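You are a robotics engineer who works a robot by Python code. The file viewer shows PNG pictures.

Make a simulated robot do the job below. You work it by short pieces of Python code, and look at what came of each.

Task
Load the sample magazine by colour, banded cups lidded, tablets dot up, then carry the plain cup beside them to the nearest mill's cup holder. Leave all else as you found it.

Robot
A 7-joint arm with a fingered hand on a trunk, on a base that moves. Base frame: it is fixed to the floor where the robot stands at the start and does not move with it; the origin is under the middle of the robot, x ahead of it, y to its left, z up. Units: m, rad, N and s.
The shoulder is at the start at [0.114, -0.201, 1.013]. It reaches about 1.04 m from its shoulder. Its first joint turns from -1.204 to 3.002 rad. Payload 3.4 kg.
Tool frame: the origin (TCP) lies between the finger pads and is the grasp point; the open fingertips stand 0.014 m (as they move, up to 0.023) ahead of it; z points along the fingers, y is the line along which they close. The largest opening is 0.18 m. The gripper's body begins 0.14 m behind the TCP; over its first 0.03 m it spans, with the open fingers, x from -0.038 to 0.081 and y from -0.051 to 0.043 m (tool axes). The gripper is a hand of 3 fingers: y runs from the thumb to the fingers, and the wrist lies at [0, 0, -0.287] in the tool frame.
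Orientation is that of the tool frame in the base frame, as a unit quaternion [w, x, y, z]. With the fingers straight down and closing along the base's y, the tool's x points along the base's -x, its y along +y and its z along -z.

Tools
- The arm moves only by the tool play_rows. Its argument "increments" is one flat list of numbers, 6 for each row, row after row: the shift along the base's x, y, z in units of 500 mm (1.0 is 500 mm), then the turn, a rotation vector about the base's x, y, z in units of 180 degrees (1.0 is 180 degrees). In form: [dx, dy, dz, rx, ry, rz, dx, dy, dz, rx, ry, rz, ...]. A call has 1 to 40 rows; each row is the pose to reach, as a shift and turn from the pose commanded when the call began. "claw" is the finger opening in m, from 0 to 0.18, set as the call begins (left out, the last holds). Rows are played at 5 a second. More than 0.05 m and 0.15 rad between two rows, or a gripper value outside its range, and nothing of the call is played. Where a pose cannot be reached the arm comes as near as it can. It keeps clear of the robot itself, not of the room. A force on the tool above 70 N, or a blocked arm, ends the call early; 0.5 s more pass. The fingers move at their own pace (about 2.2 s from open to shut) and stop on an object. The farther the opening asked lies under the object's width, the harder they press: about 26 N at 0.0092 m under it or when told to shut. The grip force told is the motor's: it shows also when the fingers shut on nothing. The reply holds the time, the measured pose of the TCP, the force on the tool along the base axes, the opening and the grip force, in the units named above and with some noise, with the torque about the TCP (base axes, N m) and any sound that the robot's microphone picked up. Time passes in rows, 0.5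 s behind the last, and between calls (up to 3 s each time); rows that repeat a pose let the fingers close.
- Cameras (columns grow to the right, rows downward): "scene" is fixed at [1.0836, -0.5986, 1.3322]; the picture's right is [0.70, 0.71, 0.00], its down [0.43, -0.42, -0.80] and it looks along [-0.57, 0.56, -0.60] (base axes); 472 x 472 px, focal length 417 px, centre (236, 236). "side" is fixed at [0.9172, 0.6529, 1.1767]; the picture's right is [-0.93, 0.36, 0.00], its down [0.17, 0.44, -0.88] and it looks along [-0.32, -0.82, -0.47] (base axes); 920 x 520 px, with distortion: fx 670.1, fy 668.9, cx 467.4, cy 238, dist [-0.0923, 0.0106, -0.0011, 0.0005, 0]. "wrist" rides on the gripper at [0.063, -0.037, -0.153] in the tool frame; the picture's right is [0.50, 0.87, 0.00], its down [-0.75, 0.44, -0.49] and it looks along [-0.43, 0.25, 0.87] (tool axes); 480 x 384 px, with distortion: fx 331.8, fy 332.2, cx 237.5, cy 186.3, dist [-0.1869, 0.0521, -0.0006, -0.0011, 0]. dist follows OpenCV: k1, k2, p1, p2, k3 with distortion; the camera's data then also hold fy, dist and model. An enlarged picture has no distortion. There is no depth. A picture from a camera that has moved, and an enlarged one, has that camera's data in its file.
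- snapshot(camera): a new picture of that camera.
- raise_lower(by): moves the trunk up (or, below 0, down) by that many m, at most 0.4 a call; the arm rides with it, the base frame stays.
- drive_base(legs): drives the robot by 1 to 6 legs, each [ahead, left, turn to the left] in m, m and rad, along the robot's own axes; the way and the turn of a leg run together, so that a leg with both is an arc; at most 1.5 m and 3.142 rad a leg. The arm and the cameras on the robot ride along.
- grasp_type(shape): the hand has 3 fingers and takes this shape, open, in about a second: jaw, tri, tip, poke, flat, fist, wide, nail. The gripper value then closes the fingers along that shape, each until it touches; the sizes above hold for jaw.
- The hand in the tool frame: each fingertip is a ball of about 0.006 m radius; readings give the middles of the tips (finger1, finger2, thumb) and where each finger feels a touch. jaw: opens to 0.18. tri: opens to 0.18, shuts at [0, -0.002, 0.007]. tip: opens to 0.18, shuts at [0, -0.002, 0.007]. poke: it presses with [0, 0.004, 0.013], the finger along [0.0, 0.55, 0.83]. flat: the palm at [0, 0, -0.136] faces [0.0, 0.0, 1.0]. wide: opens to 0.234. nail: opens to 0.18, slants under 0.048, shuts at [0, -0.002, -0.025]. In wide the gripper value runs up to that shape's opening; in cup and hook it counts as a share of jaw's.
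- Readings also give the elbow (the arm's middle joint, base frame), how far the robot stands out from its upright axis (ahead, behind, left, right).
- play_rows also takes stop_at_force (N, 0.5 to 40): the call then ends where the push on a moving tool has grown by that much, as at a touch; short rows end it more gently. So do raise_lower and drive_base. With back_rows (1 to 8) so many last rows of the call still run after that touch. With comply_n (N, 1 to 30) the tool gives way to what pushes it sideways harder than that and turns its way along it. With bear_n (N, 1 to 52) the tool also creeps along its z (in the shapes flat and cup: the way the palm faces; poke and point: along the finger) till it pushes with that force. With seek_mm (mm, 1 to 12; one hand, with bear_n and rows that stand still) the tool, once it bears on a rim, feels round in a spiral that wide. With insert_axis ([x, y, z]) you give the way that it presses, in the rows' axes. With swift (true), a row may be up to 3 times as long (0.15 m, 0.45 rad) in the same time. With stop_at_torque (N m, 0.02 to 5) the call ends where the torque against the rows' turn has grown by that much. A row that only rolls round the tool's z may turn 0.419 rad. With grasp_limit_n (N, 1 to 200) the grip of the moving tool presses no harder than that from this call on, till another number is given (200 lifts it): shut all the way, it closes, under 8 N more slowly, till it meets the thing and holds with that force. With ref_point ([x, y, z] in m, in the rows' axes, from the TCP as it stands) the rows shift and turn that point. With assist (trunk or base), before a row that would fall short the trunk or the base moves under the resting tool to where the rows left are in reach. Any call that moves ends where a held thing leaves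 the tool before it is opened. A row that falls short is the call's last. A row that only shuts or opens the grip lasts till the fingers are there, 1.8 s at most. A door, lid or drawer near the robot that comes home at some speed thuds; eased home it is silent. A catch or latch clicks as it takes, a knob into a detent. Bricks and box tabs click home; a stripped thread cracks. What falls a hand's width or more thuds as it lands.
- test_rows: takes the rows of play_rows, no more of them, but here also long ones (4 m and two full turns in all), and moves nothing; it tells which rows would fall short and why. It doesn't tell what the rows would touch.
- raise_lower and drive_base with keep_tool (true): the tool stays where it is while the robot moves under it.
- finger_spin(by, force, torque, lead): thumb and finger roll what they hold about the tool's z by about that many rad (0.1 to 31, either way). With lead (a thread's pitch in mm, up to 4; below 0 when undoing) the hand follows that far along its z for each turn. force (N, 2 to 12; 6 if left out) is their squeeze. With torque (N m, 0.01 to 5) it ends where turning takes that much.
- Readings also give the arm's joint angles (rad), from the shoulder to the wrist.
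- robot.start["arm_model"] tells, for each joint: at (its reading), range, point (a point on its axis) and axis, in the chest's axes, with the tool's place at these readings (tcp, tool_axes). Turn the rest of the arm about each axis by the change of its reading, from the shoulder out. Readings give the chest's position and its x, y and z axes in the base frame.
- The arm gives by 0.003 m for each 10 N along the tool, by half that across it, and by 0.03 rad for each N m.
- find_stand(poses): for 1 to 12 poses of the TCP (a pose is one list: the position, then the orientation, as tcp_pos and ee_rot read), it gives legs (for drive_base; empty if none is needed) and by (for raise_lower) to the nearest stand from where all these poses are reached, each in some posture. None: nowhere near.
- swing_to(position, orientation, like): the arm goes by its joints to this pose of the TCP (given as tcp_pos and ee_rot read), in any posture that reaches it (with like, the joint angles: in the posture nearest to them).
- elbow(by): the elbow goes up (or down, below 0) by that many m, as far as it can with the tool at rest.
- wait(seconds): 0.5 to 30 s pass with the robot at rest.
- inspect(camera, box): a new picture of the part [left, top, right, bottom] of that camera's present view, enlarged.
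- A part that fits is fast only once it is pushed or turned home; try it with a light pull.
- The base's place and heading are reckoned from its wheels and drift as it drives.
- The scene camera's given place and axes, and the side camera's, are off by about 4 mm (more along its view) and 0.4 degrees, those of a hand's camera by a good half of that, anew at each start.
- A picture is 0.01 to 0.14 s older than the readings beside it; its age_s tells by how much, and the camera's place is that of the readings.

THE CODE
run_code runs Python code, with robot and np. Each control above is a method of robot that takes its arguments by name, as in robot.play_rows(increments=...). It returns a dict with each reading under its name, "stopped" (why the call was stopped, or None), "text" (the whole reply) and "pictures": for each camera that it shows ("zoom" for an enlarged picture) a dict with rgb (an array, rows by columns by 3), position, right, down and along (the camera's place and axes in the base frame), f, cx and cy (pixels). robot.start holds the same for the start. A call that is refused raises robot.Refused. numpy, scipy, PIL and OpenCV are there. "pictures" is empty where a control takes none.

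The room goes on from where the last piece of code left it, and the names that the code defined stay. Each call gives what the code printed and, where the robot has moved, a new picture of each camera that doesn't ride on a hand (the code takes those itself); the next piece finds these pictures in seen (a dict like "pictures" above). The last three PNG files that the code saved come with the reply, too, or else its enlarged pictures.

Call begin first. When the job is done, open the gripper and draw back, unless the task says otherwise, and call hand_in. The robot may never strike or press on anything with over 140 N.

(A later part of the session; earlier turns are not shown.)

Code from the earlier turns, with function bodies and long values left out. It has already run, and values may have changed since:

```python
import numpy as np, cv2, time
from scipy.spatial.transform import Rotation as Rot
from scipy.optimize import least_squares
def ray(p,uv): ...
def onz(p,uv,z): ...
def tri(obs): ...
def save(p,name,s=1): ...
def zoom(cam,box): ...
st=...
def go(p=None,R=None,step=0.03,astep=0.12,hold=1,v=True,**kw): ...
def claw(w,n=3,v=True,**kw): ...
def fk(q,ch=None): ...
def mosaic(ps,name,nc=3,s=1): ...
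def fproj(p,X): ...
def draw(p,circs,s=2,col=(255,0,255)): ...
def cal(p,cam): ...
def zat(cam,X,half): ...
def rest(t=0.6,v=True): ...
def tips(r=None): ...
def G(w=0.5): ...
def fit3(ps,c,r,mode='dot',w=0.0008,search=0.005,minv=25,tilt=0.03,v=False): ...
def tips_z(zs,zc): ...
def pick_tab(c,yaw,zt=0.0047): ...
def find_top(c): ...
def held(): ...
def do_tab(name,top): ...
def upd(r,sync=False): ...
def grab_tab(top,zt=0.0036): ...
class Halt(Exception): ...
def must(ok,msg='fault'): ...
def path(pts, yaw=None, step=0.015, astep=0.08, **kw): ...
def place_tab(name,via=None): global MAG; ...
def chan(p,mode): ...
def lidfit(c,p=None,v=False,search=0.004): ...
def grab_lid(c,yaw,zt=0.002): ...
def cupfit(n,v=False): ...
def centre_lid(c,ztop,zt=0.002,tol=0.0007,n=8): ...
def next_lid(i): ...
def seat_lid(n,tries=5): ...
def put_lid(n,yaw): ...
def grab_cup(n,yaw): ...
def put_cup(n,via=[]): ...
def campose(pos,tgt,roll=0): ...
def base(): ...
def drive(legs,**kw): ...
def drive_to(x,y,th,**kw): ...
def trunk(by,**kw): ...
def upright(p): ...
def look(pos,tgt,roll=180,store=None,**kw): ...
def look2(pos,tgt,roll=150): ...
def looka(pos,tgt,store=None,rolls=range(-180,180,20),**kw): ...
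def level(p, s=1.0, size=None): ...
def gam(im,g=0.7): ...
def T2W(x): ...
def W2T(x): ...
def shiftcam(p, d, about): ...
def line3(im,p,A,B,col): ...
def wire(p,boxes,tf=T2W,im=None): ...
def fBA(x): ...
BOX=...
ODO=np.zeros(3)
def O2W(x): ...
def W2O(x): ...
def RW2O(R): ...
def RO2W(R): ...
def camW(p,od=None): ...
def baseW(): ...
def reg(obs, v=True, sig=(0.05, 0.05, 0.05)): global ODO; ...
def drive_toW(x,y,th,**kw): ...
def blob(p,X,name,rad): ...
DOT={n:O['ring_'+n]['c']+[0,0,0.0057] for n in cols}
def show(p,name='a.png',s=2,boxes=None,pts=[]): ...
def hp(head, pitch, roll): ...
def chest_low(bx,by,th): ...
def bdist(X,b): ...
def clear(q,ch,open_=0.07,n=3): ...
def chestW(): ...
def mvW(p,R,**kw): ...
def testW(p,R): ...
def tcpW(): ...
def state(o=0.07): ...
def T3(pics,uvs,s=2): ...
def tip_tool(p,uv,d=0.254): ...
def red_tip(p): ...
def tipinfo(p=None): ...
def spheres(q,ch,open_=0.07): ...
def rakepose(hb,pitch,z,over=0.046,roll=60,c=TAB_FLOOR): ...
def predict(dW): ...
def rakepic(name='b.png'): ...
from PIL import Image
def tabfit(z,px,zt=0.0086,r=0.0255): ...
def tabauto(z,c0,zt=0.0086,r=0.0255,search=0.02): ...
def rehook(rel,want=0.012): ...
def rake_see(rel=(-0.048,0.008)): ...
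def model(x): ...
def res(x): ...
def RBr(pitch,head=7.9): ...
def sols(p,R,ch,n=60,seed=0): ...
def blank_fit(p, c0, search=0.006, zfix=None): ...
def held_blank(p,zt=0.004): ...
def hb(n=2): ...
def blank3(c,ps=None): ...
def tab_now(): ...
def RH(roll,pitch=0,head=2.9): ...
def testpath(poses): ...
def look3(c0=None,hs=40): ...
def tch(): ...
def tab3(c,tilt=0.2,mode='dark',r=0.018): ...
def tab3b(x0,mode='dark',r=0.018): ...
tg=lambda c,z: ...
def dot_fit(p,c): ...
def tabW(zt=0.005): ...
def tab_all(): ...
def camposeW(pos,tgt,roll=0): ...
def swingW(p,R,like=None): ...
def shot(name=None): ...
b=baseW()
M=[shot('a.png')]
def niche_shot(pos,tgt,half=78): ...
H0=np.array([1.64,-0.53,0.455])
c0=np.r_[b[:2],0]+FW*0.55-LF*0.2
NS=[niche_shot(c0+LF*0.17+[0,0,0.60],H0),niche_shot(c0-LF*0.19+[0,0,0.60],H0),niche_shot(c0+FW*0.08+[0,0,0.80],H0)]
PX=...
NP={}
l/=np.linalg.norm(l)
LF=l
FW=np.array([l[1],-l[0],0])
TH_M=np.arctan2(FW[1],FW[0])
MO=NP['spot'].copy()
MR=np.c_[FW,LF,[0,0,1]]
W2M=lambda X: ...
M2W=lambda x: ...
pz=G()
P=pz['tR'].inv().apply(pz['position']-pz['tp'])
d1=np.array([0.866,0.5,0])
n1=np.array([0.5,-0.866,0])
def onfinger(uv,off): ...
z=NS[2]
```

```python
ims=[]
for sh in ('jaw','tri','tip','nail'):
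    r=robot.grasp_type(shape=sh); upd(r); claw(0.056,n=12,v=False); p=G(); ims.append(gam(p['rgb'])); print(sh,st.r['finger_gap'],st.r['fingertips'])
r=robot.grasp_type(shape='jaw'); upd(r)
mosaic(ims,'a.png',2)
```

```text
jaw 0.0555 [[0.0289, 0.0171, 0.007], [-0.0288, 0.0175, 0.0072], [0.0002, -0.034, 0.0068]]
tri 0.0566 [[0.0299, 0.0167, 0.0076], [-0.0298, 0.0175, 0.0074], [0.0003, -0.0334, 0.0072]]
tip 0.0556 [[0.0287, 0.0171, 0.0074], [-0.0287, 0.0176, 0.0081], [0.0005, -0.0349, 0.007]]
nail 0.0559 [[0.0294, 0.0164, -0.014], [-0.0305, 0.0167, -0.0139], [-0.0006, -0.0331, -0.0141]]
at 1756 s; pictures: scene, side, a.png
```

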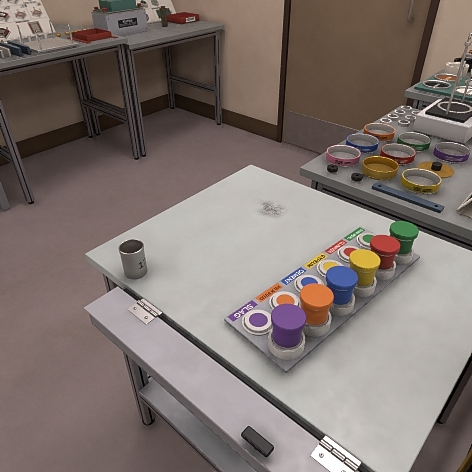

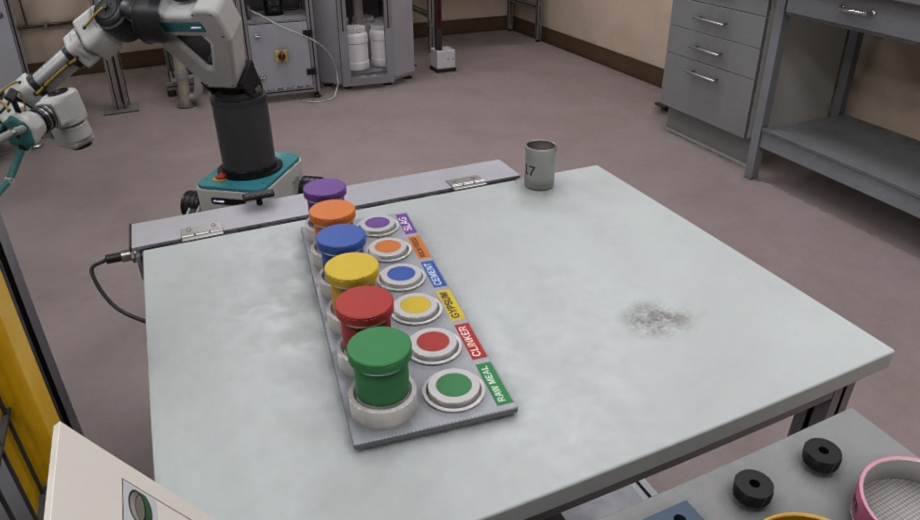

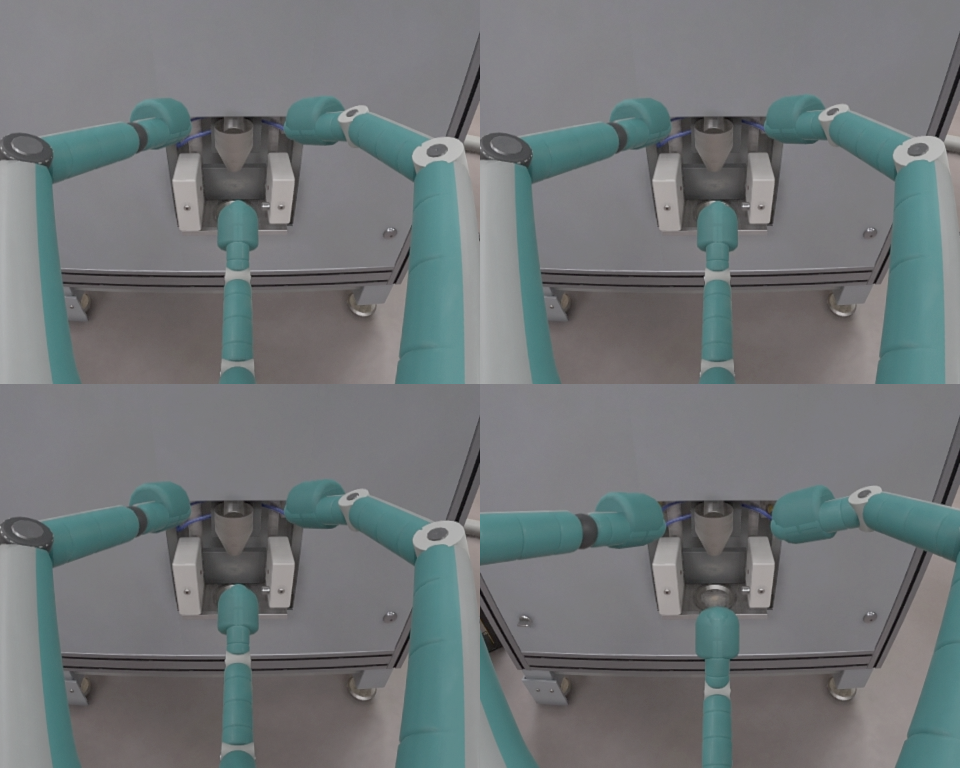

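```python
RBs=[0.005,0.0184,0.0293,0.039,0.056]
K1=np.array([(0.0375,-0.0175),(0.0474,-0.021),(0.0557,-0.0233),(0.0631,-0.0258),(0.0755,-0.0288)]); K2=np.array([(0.054,-0.070),(0.0604,-0.0734),(0.0658,-0.0758),(0.0695,-0.0782),(0.075,-0.0817)])
def hand_sph(rb):
    S=[]
    for j,(a,r) in enumerate(zip(np.radians([30,150,270]),rb)):
        d=np.array([np.cos(a),np.sin(a),0]); P=lambda v: d*v[0]+[0,0,v[1]]
        k1=np.array([np.interp(r,RBs,K1[:,i]) for i in (0,1)]); k2=np.array([np.interp(r,RBs,K2[:,i]) for i in (0,1)]); t=np.array([r,0.007]); s=np.array([r+0.0075,0.004])
        S.append((P(t),0.006,f'ball{j}'))
        for f in (0,0.2,0.4): S.append((P(s+(k1-s)*f),0.0105,f'pad{j}'))
        for f in (0.7,1): S.append((P(s+(k1-s)*f),0.007,f'k1_{j}'))
        for f in np.linspace(0.1,1,10): S.append((P(k1+(k2-k1)*f),0.007+0.001*f,f'mid{j}'))
        for f in np.linspace(0.15,1,6): S.append((P(k2+(np.array([0.035,-0.136])-k2)*f),0.008,f'prox{j}'))
    for zt in (-0.175,-0.21,-0.25): S.append((np.array([0,0,zt]),0.052,'palm'))
    S.append((np.array([0.066,-0.038,-0.162]),0.022,'cam'))
    return np.array([s[0] for s in S]),np.array([s[1] for s in S]),[s[2] for s in S]
NB={'blockL':[-0.047,0.035,0.059,0.097,0,0.109],'blockR':[-0.047,0.035,-0.097,-0.059,0,0.109],'pin':[-0.040,-0.028,-0.06,-0.046,0.039,0.051],'shelf':[-0.044,0.1,-0.094,0.094,-0.012,0.0],
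    'back':[0.045,0.06,-0.06,0.06,0,0.074],'faceT':[0.005,0.02,-0.5,0.5,0.193,1],'faceL':[0.005,0.02,0.113,0.5,-0.3,1],'faceR':[0.005,0.02,-0.5,-0.113,-0.3,1]}
FZ=np.linspace(0.1005,0.18,30); FR=np.interp(FZ,[0.1005,0.147,0.18],[0.0125,0.031,0.031])
def nclear(p,R,rb,n=3,cup=None):
    X,r,nm=hand_sph(rb); X=p+R.apply(X); out=[]
    for k,b in NB.items():
        d=bdist(X,b)-r; i=d.argmin(); out.append((round(float(d[i])*1000,1),k,nm[i]))
    rho=np.hypot(X[:,0]+0.001,X[:,1]); d=np.hypot(np.maximum(rho[:,None]-FR,0),X[:,2,None]-FZ).min(1)-r; i=d.argmin(); out.append((round(float(d[i])*1000,1),'funnel',nm[i]))
    if cup is not None:
        rho=np.hypot(X[:,0]-cup[0],X[:,1]-cup[1]); d=np.hypot(np.maximum(abs(rho-0.0243)-0.0007,0),np.maximum(X[:,2]-cup[2]-0.072,0))-r
        d[[i for i,k in enumerate(nm) if k.startswith('ball')]]=1; i=d.argmin(); out.append((round(float(d[i])*1000,1),'cup',nm[i]))
    return sorted(out)[:n]
def three(th,zu=0.063,Rb=0.0297):
    s=np.sin(np.radians(th)); c=np.cos(np.radians(th))
    r=least_squares(lambda r:np.hypot(0.866*r,(1.5*r-Rb/s)*s)-Rb,0.033).x[0]; d=Rb/s-r
    ctr=np.array([-d*s,0,zu-0.5*r*c]); R=hp(0,th,120); return ctr-R.apply([0,0,0.007]),R,r
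for th in (35,40,45,50,55,60,65):
    p,R,r=three(th); print(th,p.round(4),'r',round(r,4),'grip',nclear(p,R,[r]*3,2),'open',nclear(p,R,[r+0.0035]*3,2))
print('wall')
for th in (40,50,60):
  for ph in (0,15,30):
    R=hp(ph,th,210); w=np.array([-np.sin(np.radians(ph)),np.cos(np.radians(ph)),0]); p=w*0.0243+[0,0,0.062]-R.apply([0,-0.002,0.007])
    print(th,ph,'grip',nclear(p,R,[0.005,0.005,0.008],3,cup=[0,0,0]),'lift',nclear(p+[0,0,0.008],R,[0.005,0.005,0.008],1),'open',nclear(p,R,[0.013]*3,2))
```

```text
35 [-0.0158 -0.      0.053 ] r 0.0343 grip [(-3.6, 'blockL', 'mid0'), (-3.6, 'blockR', 'mid1')] open [(-5.3, 'blockL', 'mid0'), (-5.3, 'blockR', 'mid1')]
40 [-0.0131  0.      0.0544] r 0.0341 grip [(-2.8, 'blockL', 'mid0'), (-2.8, 'blockR', 'mid1')] open [(-4.5, 'blockL', 'mid0'), (-4.5, 'blockR', 'mid1')]
45 [-0.0109 -0.      0.0561] r 0.0336 grip [(-2.3, 'blockL', 'mid0'), (-2.3, 'blockR', 'mid1')] open [(-3.5, 'blockL', 'mid0'), (-3.5, 'blockR', 'mid1')]
50 [-0.0089  0.      0.0578] r 0.033 grip [(-1.2, 'blockL', 'mid0'), (-1.2, 'blockR', 'mid1')] open [(-3.2, 'blockL', 'mid0'), (-3.2, 'blockR', 'mid1')]
55 [-0.0073 -0.      0.0595] r 0.0323 grip [(-0.8, 'blockL', 'mid0'), (-0.8, 'blockR', 'mid1')] open [(-2.4, 'blockL', 'mid0'), (-2.4, 'blockR', 'mid1')]
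60 [-0.0058  0.      0.0611] r 0.0317 grip [(-0.3, 'blockL', 'mid0'), (-0.3, 'blockR', 'mid1')] open [(-1.7, 'blockL', 'mid0'), (-1.7, 'blockR', 'mid1')]
65 [-0.0045 -0.      0.0628] r 0.0311 grip [(0.2, 'blockL', 'mid0'), (0.2, 'blockR', 'mid1')] open [(-1.3, 'blockL', 'mid0'), (-1.3, 'blockR', 'mid1')]
wall
40 0 grip [(-2.6, 'cup', 'pad1'), (5.4, 'blockL', 'mid0'), (16.7, 'funnel', 'mid2')] lift [(5.4, 'blockL', 'mid0')] open [(3.4, 'blockL', 'mid0'), (17.9, 'funnel', 'mid2')]
40 15 grip [(-2.6, 'cup', 'pad1'), (7.8, 'blockL', 'mid1'), (8.0, 'blockR', 'mid2')] lift [(8.0, 'blockL', 'k1_1')] open [(4.6, 'blockL', 'k1_1'), (5.8, 'blockR', 'mid2')]
40 30 grip [(-3.0, 'blockR', 'mid2'), (-2.6, 'cup', 'pad1'), (11.9, 'blockL', 'k1_1')] lift [(2.7, 'blockR', 'mid2')] open [(-3.9, 'blockR', 'mid2'), (8.5, 'blockL', 'k1_1')]
50 0 grip [(-2.3, 'cup', 'pad1'), (5.4, 'blockL', 'mid1'), (11.5, 'funnel', 'mid2')] lift [(5.4, 'blockL', 'mid0')] open [(3.4, 'blockL', 'mid1'), (13.1, 'funnel', 'mid2')]
50 15 grip [(-2.3, 'cup', 'pad1'), (5.8, 'blockL', 'mid1'), (11.6, 'funnel', 'mid2')] lift [(6.1, 'blockL', 'k1_1')] open [(2.6, 'blockL', 'k1_1'), (12.2, 'blockR', 'mid2')]
50 30 grip [(-2.3, 'cup', 'pad1'), (6.7, 'blockR', 'mid2'), (8.4, 'blockL', 'k1_1')] lift [(6.7, 'funnel', 'mid2')] open [(4.6, 'blockL', 'k1_1'), (5.4, 'blockR', 'mid2')]
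60 0 grip [(-2.0, 'cup', 'pad1'), (5.1, 'blockL', 'mid1'), (6.2, 'funnel', 'mid2')] lift [(2.0, 'funnel', 'mid2')] open [(3.2, 'blockL', 'mid1'), (8.3, 'funnel', 'mid2')]
60 15 grip [(-2.0, 'cup', 'pad1'), (3.3, 'blockL', 'mid1'), (6.4, 'funnel', 'mid2')] lift [(2.2, 'funnel', 'mid2')] open [(0.2, 'blockL', 'mid1'), (8.5, 'funnel', 'mid2')]
60 30 grip [(-2.0, 'cup', 'pad1'), (4.8, 'blockL', 'mid1'), (6.6, 'funnel', 'mid2')] lift [(2.5, 'funnel', 'mid2')] open [(0.8, 'blockL', 'k1_1'), (8.7, 'funnel', 'mid2')]
at 1756 s; pictures: none, as the robot has not moved
```

```python
NPM={k:W2M(v) for k,v in NP.items()}; B_MILL0=baseW().copy()
b=baseW(); hd=np.degrees(b[2]); fw=np.array([np.cos(b[2]),np.sin(b[2]),0]); lf=np.array([-fw[1],fw[0],0])
tgt=np.r_[b[:2],0.72]+fw*0.62-lf*0.19
for ro in (-50,-100,-150):
    tx=testW(tgt,hp(hd+8,48,ro))
    if 'every row' not in tx: print(ro,tx); break
    go(W2O(tgt),RW2O(hp(hd+8,48,ro)),astep=0.14,v=False,claw=0.022)
print(st.r['joint angles'])
r=trunk(0.22); print(st.r['joint angles'],tcpW())
drive_toW(b[0],b[1],0.0); drive_toW(-0.30,-1.15,0.0); print(baseW(),tcpW())
```

```text
-50 would fall short: row 1 (row 1: joint 4, 7 at its end (1 is at the shoulder); short by 0.1 m and 0.646 rad; another posture of the arm reaches the last pose; with assist the robot looks for a place from which the rows are in reach)
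[1.192, 0.883, -1.157, 2.271, -0.539, -1.297, -2.717]
trunk [-0.225, 0.318] [0.5677, -1.4877, 1.1152] [0.6892, 0.7061, -0.1625] tcp [1.2011, -1.0844, 0.9264] None False
[0.979, 0.78, -1.223, 1.932, -0.44, -1.114, -2.653] [ 1.4394 -0.7885  0.9264]
base [0.5299, -1.5206, -0.127] tcp [1.2842, -1.7932, 0.9286] None []
base [-0.5645, -1.1527, -0.165] tcp [0.1775, -1.4551, 0.9291] None []
[-0.2903 -1.1492  0.0019] [ 0.4916 -1.3241  0.9291]
at 1769 s; pictures: scene, side
```

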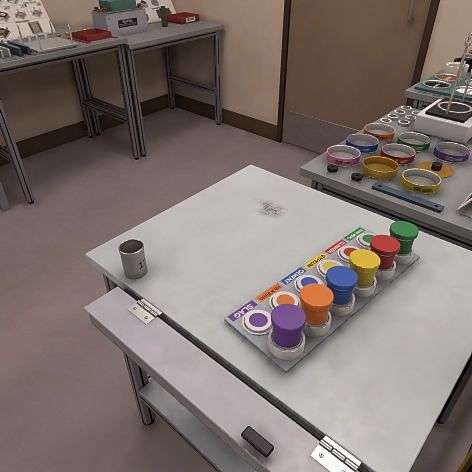

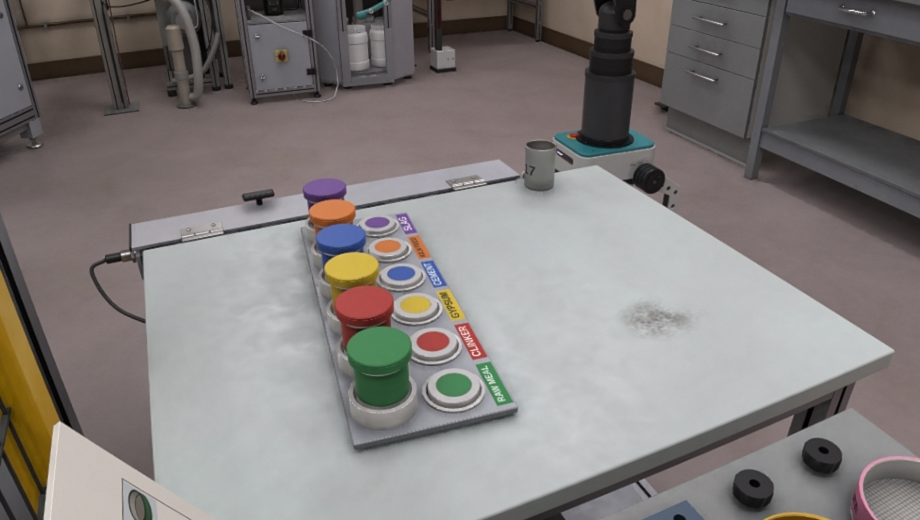

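```python
ch_hi=(np.array([0.049,-0.004,1.115]),Rot.from_euler('y',np.radians(9.4)).as_matrix())
for nm,p_,ch in (('mill',[0.78,-0.17,0.46],chest_low(0,0,0)),('table',[0.72,-0.2,0.785],ch_hi)):
    print(nm)
    for q in sols(np.array(p_),hp(10,48,210),ch,n=40): print(q.round(2),fk(q,ch)[2][3].round(2))
```

```text
mill
[ 2.44  0.63 -2.44  1.91 -2.64  0.7  -2.9 ] [ 0.5  -0.41  0.96]
[ 1.65  0.97 -1.72  2.06  0.25 -0.96 -0.15] [ 0.4  -0.5   0.77]
[ 1.83  0.95 -1.63  1.9  -2.53  0.9   2.7 ] [ 0.43 -0.49  0.81]
[ 1.26  0.91 -1.24  2.06  0.27 -1.07 -0.44] [ 0.36 -0.48  0.69]
[ 1.15  0.84 -0.76  1.9  -2.58  1.1   2.23] [ 0.35 -0.47  0.67]
[ 0.83  0.56 -0.61  2.05  0.21 -1.26 -0.95] [ 0.3  -0.39  0.57]
[ 0.84  0.55 -0.27  1.92 -2.69  1.25  1.84] [ 0.3  -0.39  0.57]
[ 0.71 -0.01 -0.16  2.01  0.02 -1.4  -1.57] [ 0.27 -0.19  0.51]
[-0.77  2.42  0.48  2.02  0.05 -0.74  0.58] [ 0.49 -0.44  0.92]
[-1.05  2.24  0.87  2.04  0.17 -0.84  0.19] [ 0.45 -0.48  0.85]
[-1.05  2.26  1.19  1.9  -2.54  0.82  2.9 ] [ 0.45 -0.48  0.86]
table
[ 2.12  0.79 -2.33  1.76 -2.14  0.59  2.77] [ 0.34 -0.45  1.2 ]
[ 1.59  0.97 -1.6   1.76 -2.2   0.88  2.41] [ 0.31 -0.5   1.08]
[ 1.32  0.97 -1.24  1.77 -2.25  1.    2.29] [ 0.29 -0.5   1.03]
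[ 0.89  0.84 -0.93  2.03  0.54 -1.22 -0.73] [ 0.26 -0.47  0.92]
[ 0.88  0.81 -0.63  1.79 -2.39  1.23  2.02] [ 0.27 -0.46  0.92]
[ 0.6   0.42 -0.41  1.99  0.36 -1.49 -1.18] [ 0.24 -0.35  0.8 ]
[ 0.65  0.53 -0.21  1.82 -2.58  1.42  1.73] [ 0.25 -0.39  0.83]
[-0.89  2.47  0.35  1.98  0.27 -0.5   0.49] [ 0.35 -0.43  1.24]
[-0.92  2.45  0.66  1.76 -2.16  0.51  2.9 ] [ 0.35 -0.43  1.24]
at 1769 s; pictures: none, as the robot has not moved
```

```python
b=baseW(); tgt=np.array([b[0]+0.75,b[1]-0.19,0.91]); ok=True
for pi_,ro in ((12,-75),(20,-150),(48,-150)):
    tx=testW(tgt,hp(10,pi_,ro))
    if 'every row' not in tx: print(ro,tx); ok=False; break
    go(W2O(tgt),RW2O(hp(10,pi_,ro)),astep=0.14,v=False,claw=0.022); print(st.r['joint angles'])
if ok:
    drive_toW(-0.42,-1.15,0.0); drive_toW(-0.42,-0.06,0.0); print(baseW(),tcpW()); state(0.022)
    p=G(); PW=p; save(wire(camW(p),BOX),'a.png',2)
    print({k:fproj(camW(p),np.array(X))*2 for k,X in DOT.items()})
```

```text
[0.621, 0.815, -0.773, 2.07, -0.185, -0.815, -1.775]
[0.51, 0.449, -0.396, 2.131, 0.108, -1.094, -1.093]
[0.897, 0.436, -0.466, 1.991, 0.494, -1.712, -1.094]
base [-0.6932, -1.1316, -0.172] tcp [0.0137, -1.4503, 0.9117] None []
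base [-0.5084, -0.081, -0.168] tcp [0.1974, -0.3905, 0.9091] None []
[-0.4131 -0.0831 -0.0011] [ 0.3343 -0.271   0.9091]
tcpW [ 0.3343 -0.271   0.9091] q [ 0.9   0.44 -0.47  1.99  0.5  -1.72 -1.09] clear [(0.163, 'm_top', 'finger'), (0.189, 'm_apron', 'finger'), (0.509, 'm_legFL', 'finger')]
{'green': array([641.8973, 470.0042]), 'red': array([599.2013, 443.1159]), 'yellow': array([551.5669, 413.1086]), 'blue': array([498.5571, 379.6955]), 'orange': array([439.8341, 342.6689]), 'purple': array([375.2477, 301.7143])}
at 1785 s; pictures: scene, side, a.png
```

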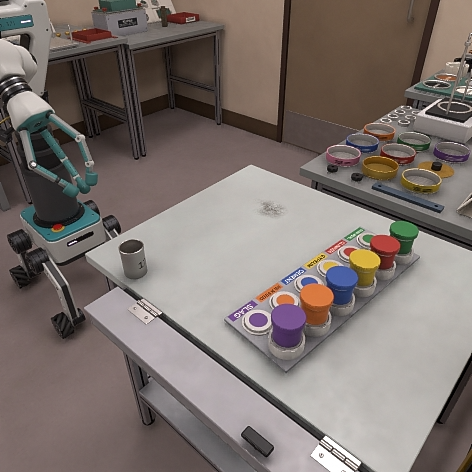

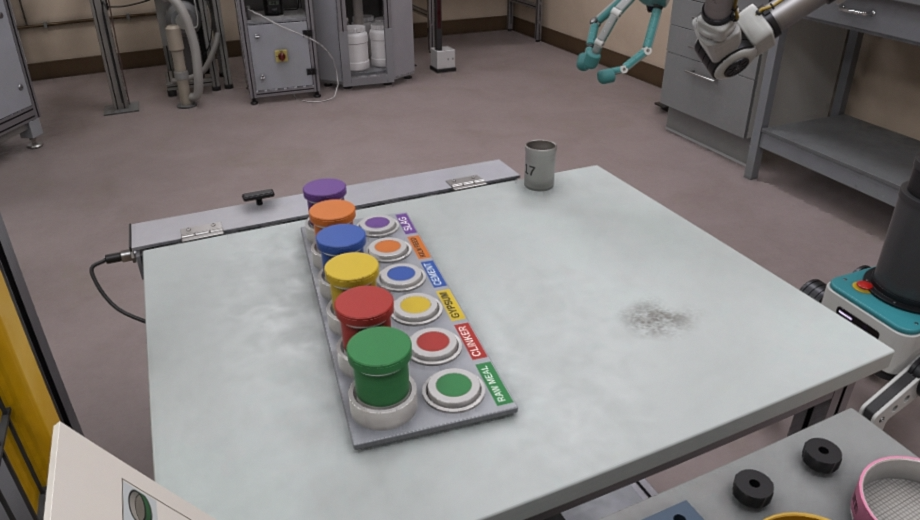

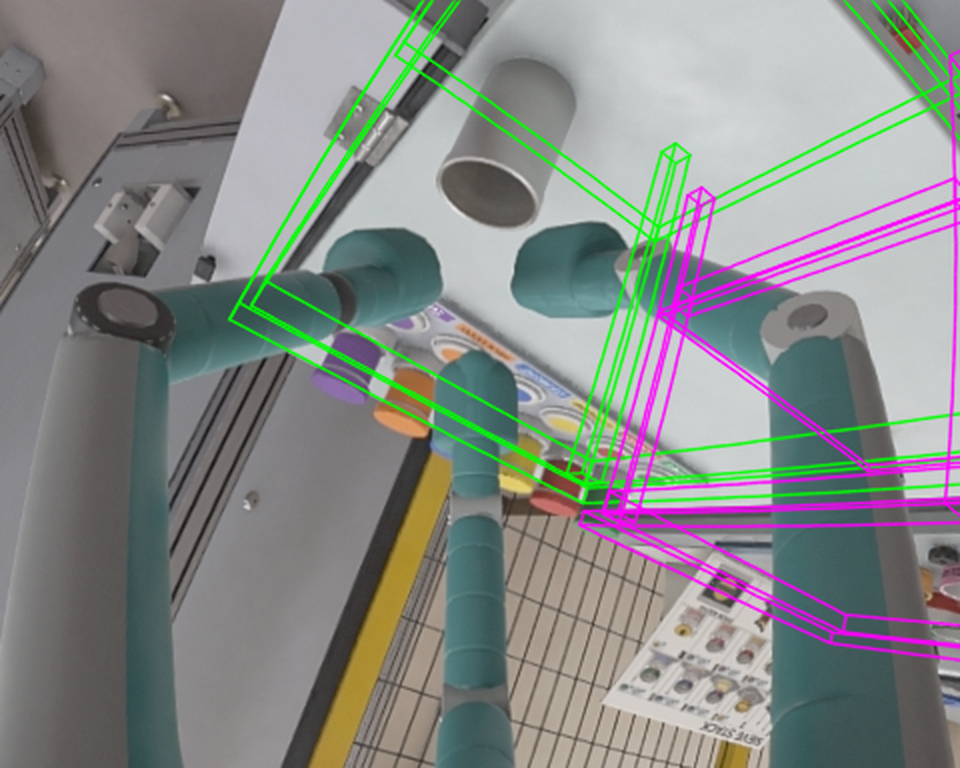

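```python
C17=np.array([0.4347,-0.2732,0.793]); zs=zat('side',C17-[0,0,0.03],45); zc=zat('scene',C17-[0,0,0.03],36)
x=fit3([zs,zc],C17,0.0245,mode='ridge',w=0.0012,search=0.003,minv=8,v=True); print(x)
reg([(PW,np.array([489,191])/2,C17),(PW,np.array([453,350])/2,DOT['orange']),(PW,np.array([567,423])/2,DOT['yellow']),(PW,np.array([403,322])/2,DOT['purple'])])
print(baseW(),tcpW())
save(draw(zs,[(x[:3],x[5]),(x[:3]-[0,0,0.072],0.0238)],1),'a.png'); save(draw(zc,[(x[:3],x[5]),(x[:3]-[0,0,0.072],0.0238)],2),'b.png')
zw=zoom('wrist',[190,20,315,120]); save(gam(zw['rgb']),'c.png',2)
```

```text
fit3 [96, 92] 0.7
[ 0.4347 -0.2731  0.793  -0.001  -0.0049  0.0245]
base in world [-0.4166 -0.1142  0.0037] change [-0.0036 -0.031   0.0048] res [-0.  -0.   3.3  3.1 -0.1  0.6 -2.8 -2.7]
[-0.4166 -0.1142  0.0037] [ 0.3317 -0.2985  0.9092]
at 1785 s; pictures: a.png, b.png, c.png
```

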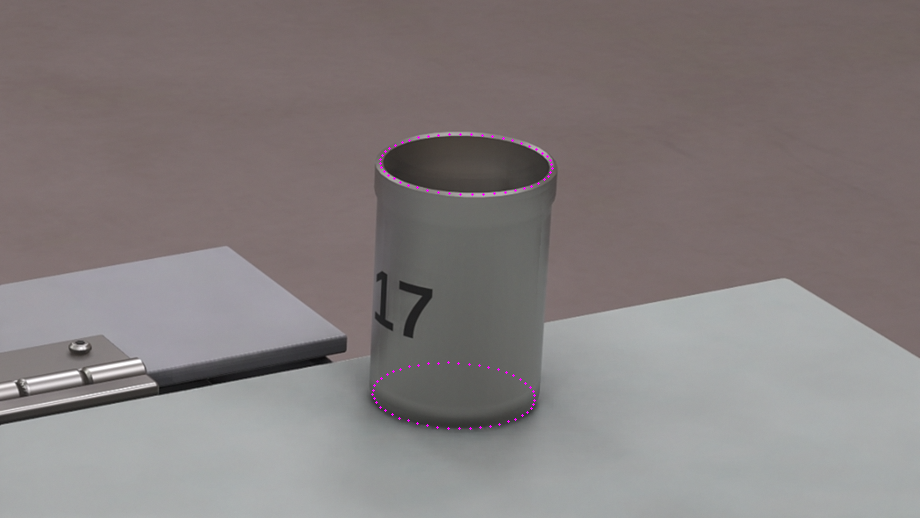

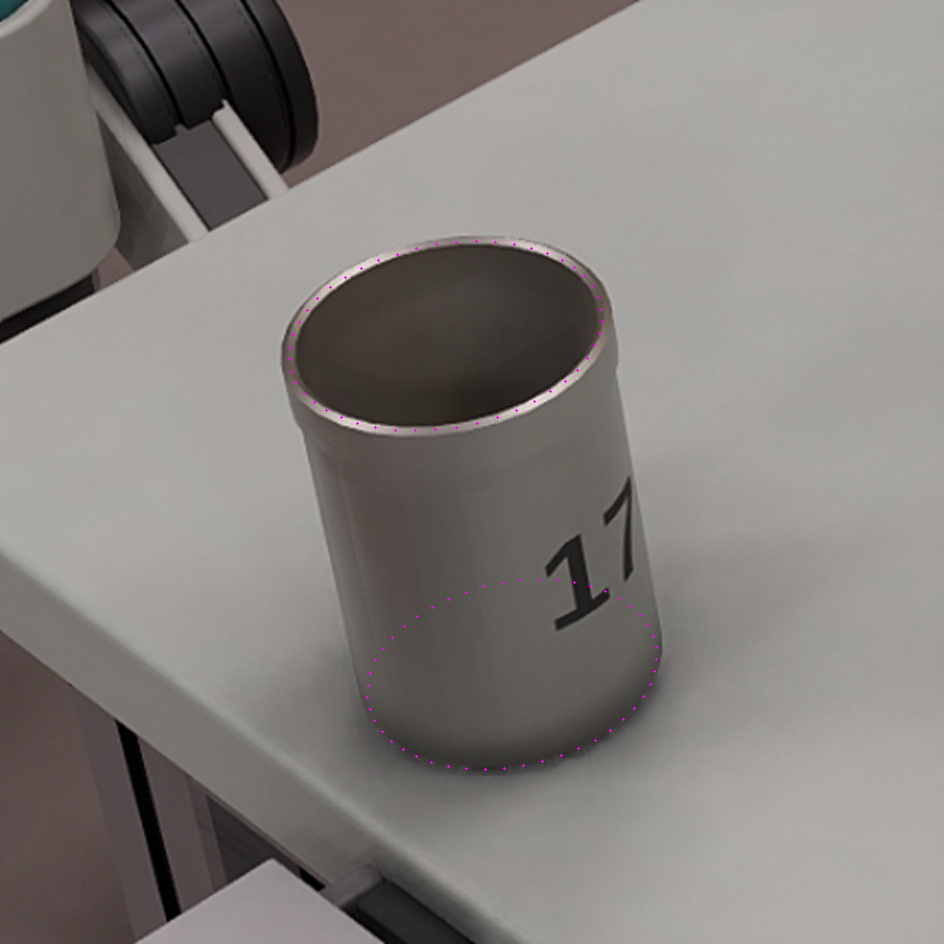

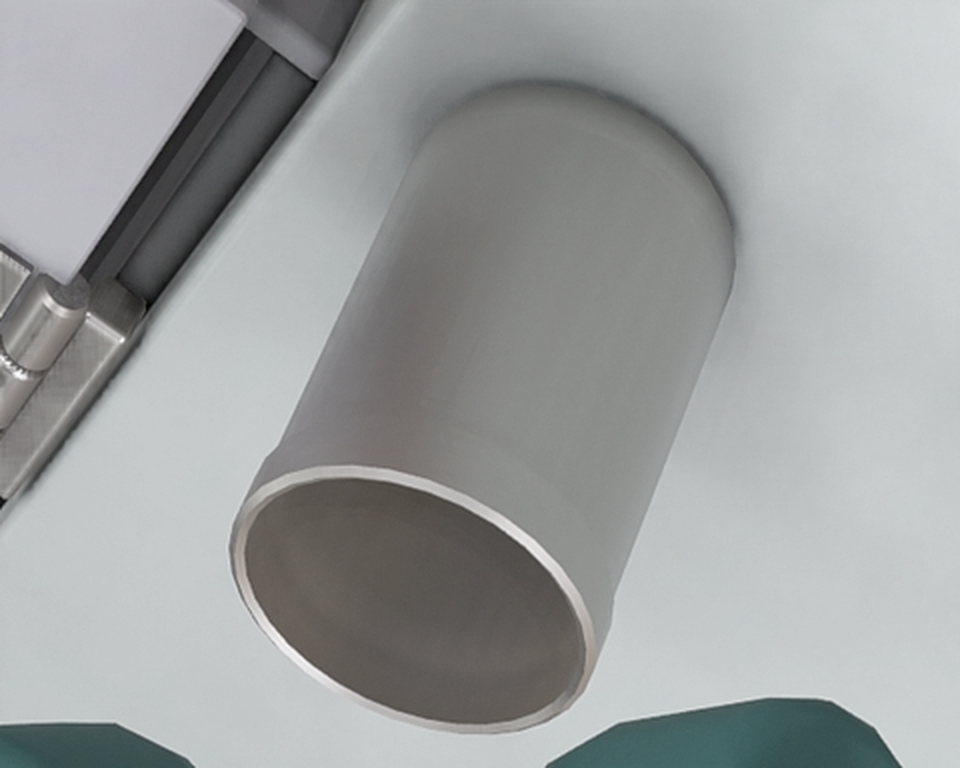

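```python
b=baseW(); drive_toW(-0.29,-0.07,b[2]); print(baseW(),tcpW())
PH=10; RWp=hp(PH,48,210); wv=np.array([-np.sin(np.radians(PH)),np.cos(np.radians(PH)),0]); print(RWp.apply([0,1,0]),wv)
def pinch_pose(rim,dz=0.0,yw=-0.003): return np.array(rim)+wv*0.0245+[0,0,-0.011+dz]-RWp.apply([0,yw,0.007])
def cupclear(p,R,rb,rim):
    X,r,nm=hand_sph(rb); X=p+R.apply(X)-rim; rho=np.hypot(X[:,0],X[:,1]); d=np.hypot(np.maximum(abs(rho-0.0246)-0.0012,0),np.maximum(X[:,2],0))-r
    return [(round(d[i]*1000,1),nm[i]) for i in np.argsort(d)[:4]]
for dz in (0.02,0.01,0.005,0): print(dz,cupclear(pinch_pose(C17,dz),RWp,[0.017]*3,C17))
print('closed',cupclear(pinch_pose(C17),RWp,[0.006,0.006,0.009],C17))
mvW(pinch_pose(C17,0.045),RWp,n=2,step=0.02); state(0.022)
def rim_wrist(c=C17):
    p=G(); pw=camW(p); x=fit3([pw],np.array(c),0.0245,mode='ridge',w=0.0012,search=0.006,minv=8,tilt=0.001,v=True)
    v=x[:3]-pw['position']; X=pw['position']+v*(c[2]-pw['position'][2])/v[2]; st.pw=pw; return X,x
X,x=rim_wrist(); print(X-C17,x[:3]-C17)
zs=zat('side',C17,45); zc=zat('scene',C17,36); TP=O2W(tips())
save(draw(zs,[(t,0.002) for t in TP],1),'a.png'); save(draw(zc,[(t,0.002) for t in TP],2),'b.png'); save(gam(draw(st.pw,[(X,0.0245)])),'c.png')
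```

```text
base [-0.3762, -0.0577, -0.165] tcp [0.3304, -0.3614, 0.9114] None []
[-0.2904 -0.0686  0.0067] [ 0.4577 -0.2471  0.9114]
[-0.1736  0.9848 -0.    ] [-0.1736  0.9848  0.    ]
0.02 [(np.float64(5.8), 'ball0'), (np.float64(7.2), 'pad0'), (np.float64(9.7), 'ball2'), (np.float64(12.0), 'pad0')]
0.01 [(np.float64(5.1), 'pad2'), (np.float64(5.8), 'ball0'), (np.float64(6.9), 'ball2'), (np.float64(7.2), 'pad0')]
0.005 [(np.float64(3.0), 'pad2'), (np.float64(3.4), 'k1_2'), (np.float64(5.8), 'ball0'), (np.float64(6.4), 'ball1')]
0 [(np.float64(-0.5), 'k1_2'), (np.float64(2.6), 'k1_2'), (np.float64(2.6), 'pad2'), (np.float64(5.8), 'ball1')]
closed [(np.float64(-1.4), 'pad1'), (np.float64(-1.1), 'ball2'), (np.float64(-1.1), 'ball1'), (np.float64(-1.1), 'ball0')]
t 1789.5 pos [0.2983, -0.3578, 0.8316] dp [-0.2 -2.1 -0.6] dR [-0.001  0.001 -0.001] F [-0.2, 0.2, -0.3] T [0.01, -0.06, -0.02] gap 0.0212 gf 0.1 stop None
tcpW [ 0.4255 -0.249   0.8316] q [ 0.7   0.47 -0.49  2.07  0.41 -1.6  -1.07] clear [(0.084, 'm_top', 'finger'), (0.11, 'm_apron', 'finger'), (0.471, 'm_legFL', 'finger')]
fit3 [62] 0.5
[0.0043 0.0034 0.    ] [0.0016 0.0027 0.002 ]
at 1790 s; pictures: scene, side, a.png, b.png, c.png
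```

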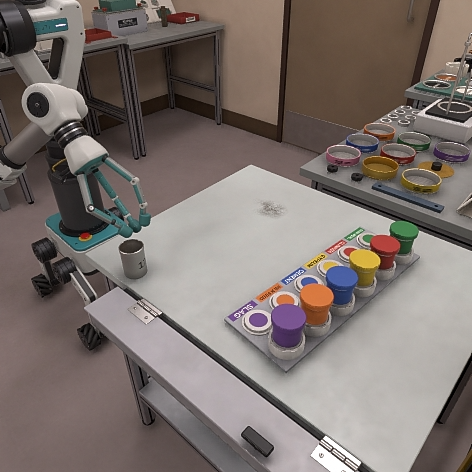

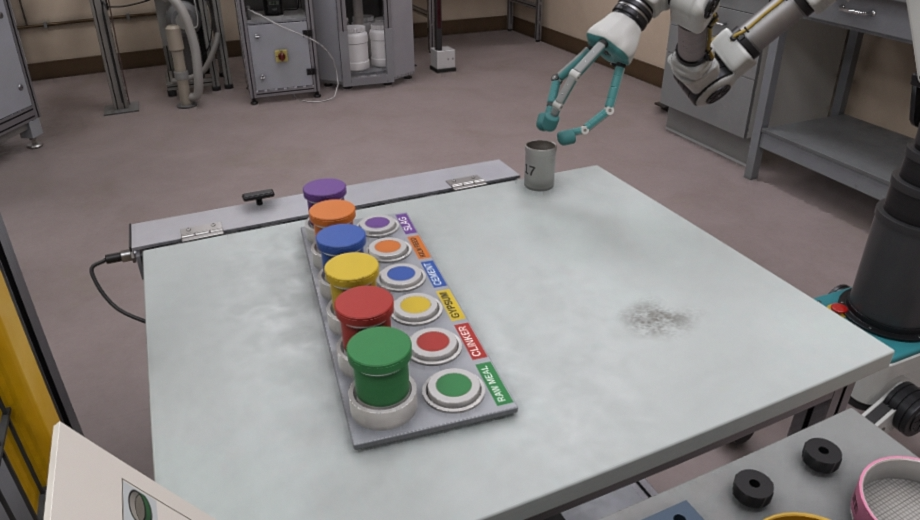

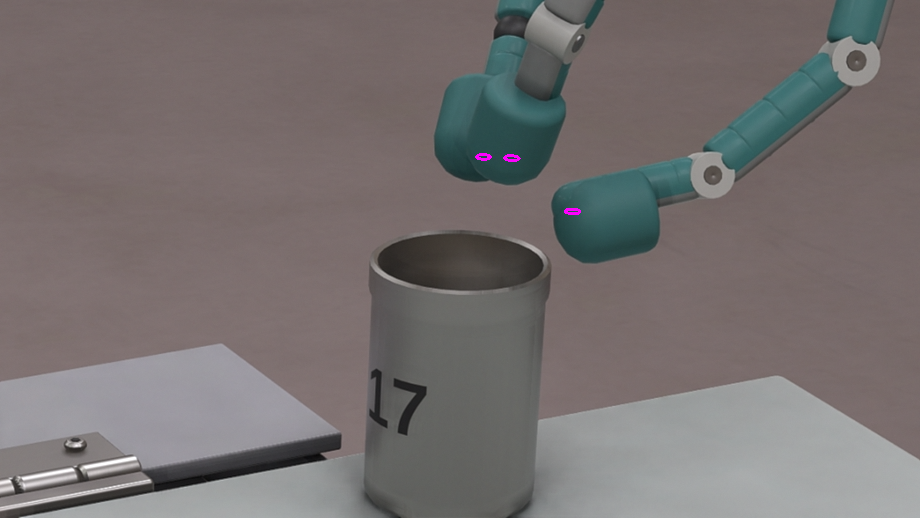

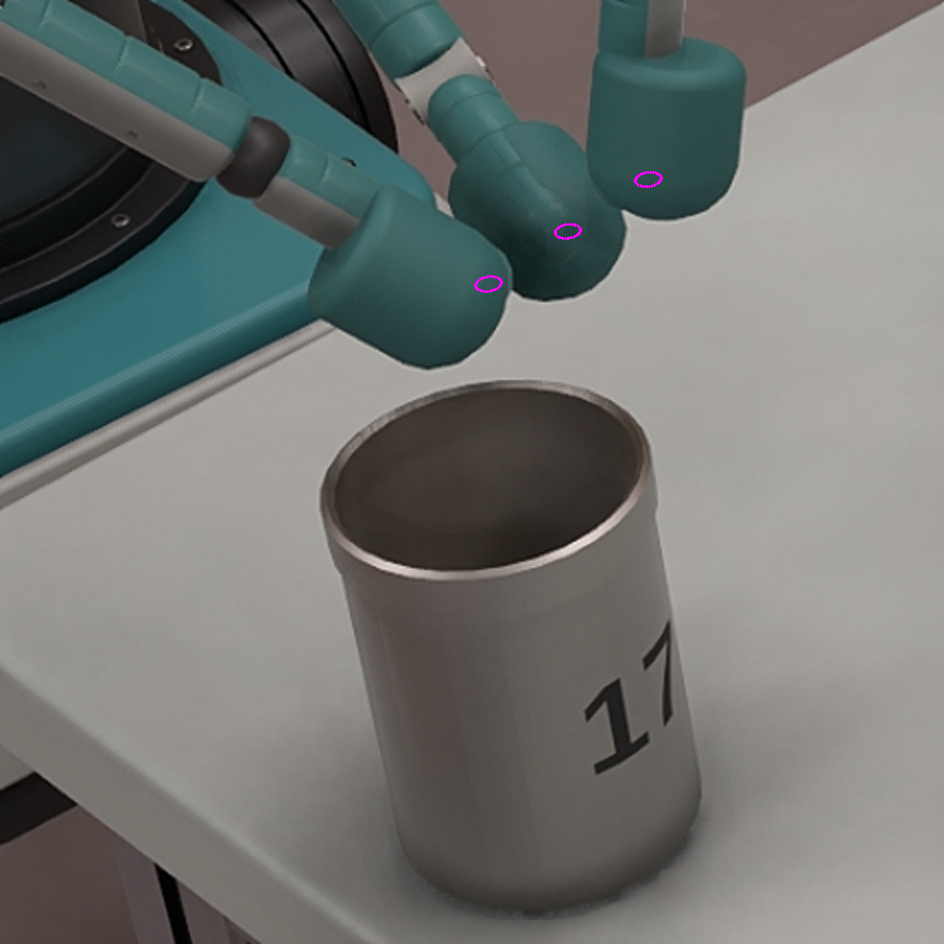

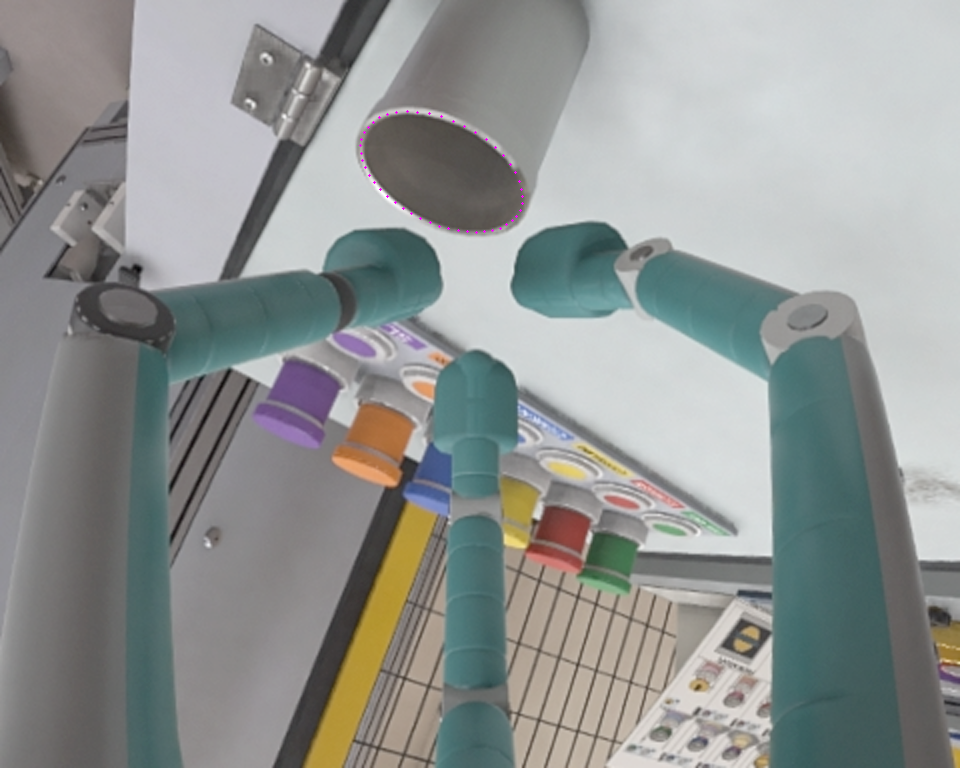

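```python
ODO[:2]-=[0.003,0.003]
def rim_room(c=C17,tilt=0.03):
    zs=zat('side',np.array(c)-[0,0,0.01],45); zc=zat('scene',np.array(c)-[0,0,0.01],36); st.pics=(zs,zc)
    return fit3([zs,zc],np.array(c),0.0245,mode='ridge',w=0.0012,search=0.004,minv=8,tilt=tilt,v=True)
def pics_c():
    zs,zc=st.pics; p=G(); st.pw=camW(p)
    mosaic([cv2.resize(zs['rgb'],(853,480),interpolation=cv2.INTER_AREA)[:,186:666],cv2.resize(zc['rgb'],(480,480)),cv2.resize(gam(p['rgb'])[:288,96:384],(480,480),interpolation=cv2.INTER_CUBIC)],'a.png',3)
for dz in (0.02,0.009,0.002):
    ok=mvW(pinch_pose(C17,dz),RWp,n=3,step=0.004,stop_at_force=2,tol=0.001)
    x=rim_room(); print(dz,((x[:3]-C17)*1000).round(1),x[3:5].round(3))
    if not ok or np.linalg.norm(x[:3]-C17)>0.002: break
pics_c()
```

```text
t 1793.4 pos [0.3015, -0.3541, 0.8058] dp [-0.5 -0.8 -1.4] dR [-0.001  0.001 -0.001] F [-0.4, -0.6, -0.2] T [0.0, -0.02, 0.0] gap 0.0212 gf 0.0 stop None
fit3 [64, 61] 0.66
0.02 [-1.   1.   0.4] [ 0.015 -0.022]
t 1796.0 pos [0.3024, -0.3534, 0.7954] dp [ 0.4 -0.1 -0.8] dR [-0.001  0.001 -0.001] F [0.2, -0.2, -0.5] T [0.0, 0.02, -0.01] gap 0.0212 gf 0.1 stop None
fit3 [36, 47] 0.7
0.009 [ 0.   0.4 -0.1] [-0.01  -0.007]
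t 1797.7 pos [0.302, -0.354, 0.7887] dp [ 0.  -0.7 -0.5] dR [ 0.001  0.001 -0.   ] F [0.5, 0.3, -0.3] T [0.03, 0.03, 0.01] gap 0.0212 gf 0.1 stop None
fit3 [36, 46] 0.56
0.002 [-0.7  0.7  0.1] [ 0.005 -0.015]
at 1798 s; pictures: scene, side, a.png
```

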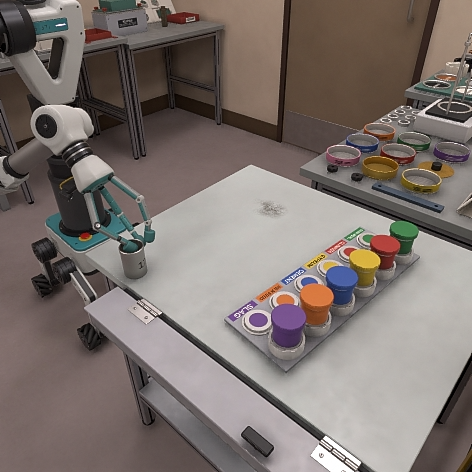

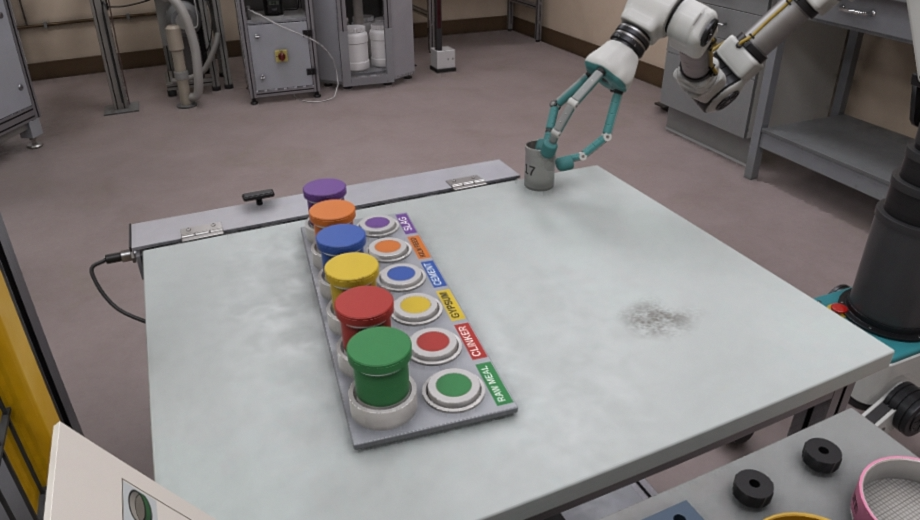

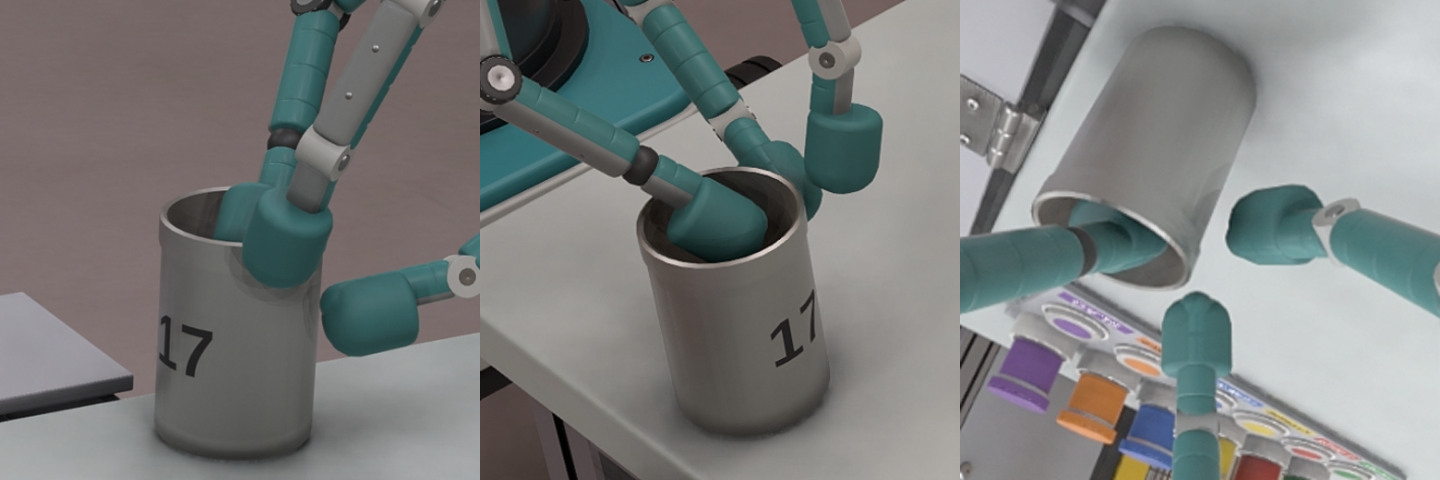

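```python
ok=mvW(pinch_pose(C17,-0.001),RWp,n=2,step=0.002,stop_at_force=2,tol=0.001)
claw(0.012,n=4,grasp_limit_n=22); x=rim_room(); print(((x[:3]-C17)*1000).round(1),x[3:5].round(3),st.r['fingertips'])
claw(0.0,n=6); x=rim_room(tilt=0.1); print(((x[:3]-C17)*1000).round(1),x[3:5].round(3),st.r['fingertips']); pics_c()
```

```text
t 1799.1 pos [0.3018, -0.3533, 0.7854] dp [-0.2 -0.  -0.8] dR [-0.001  0.001 -0.001] F [-0.4, -0.2, -0.3] T [0.03, 0.0, 0.01] gap 0.0212 gf 0.1 stop None
t 1800.2 pos [0.3016, -0.3526, 0.787] dp [-0.4  0.7  0.8] dR [-0.001  0.001 -0.001] F [0.2, -0.3, 0.8] T [-0.01, -0.03, 0.01] gap 0.0129 gf 0.0 stop None
fit3 [42, 45] 0.71
[-1.2  1.   0. ] [-0.005 -0.015] [[0.0109, 0.0057, 0.0065], [-0.0101, 0.0062, 0.007], [0.0004, -0.0128, 0.0067]]
t 1802.6 pos [0.3017, -0.3526, 0.7865] dp [-0.3  0.7  0.3] dR [0.003 0.003 0.   ] F [0.4, 0.3, -0.2] T [0.01, 0.01, 0.04] gap 0.0034 gf 22.3 stop None touch: [-, -, [0.0005, -0.0039, 0.0058]]
fit3 [51, 46] 0.7
[-0.9  2.1  0.4] [-0.002 -0.028] [[0.0037, 0.0035, 0.0061], [-0.0025, 0.0033, 0.0066], [-0.0001, -0.0067, 0.0062]]
at 1803 s; pictures: scene, side, a.png
```

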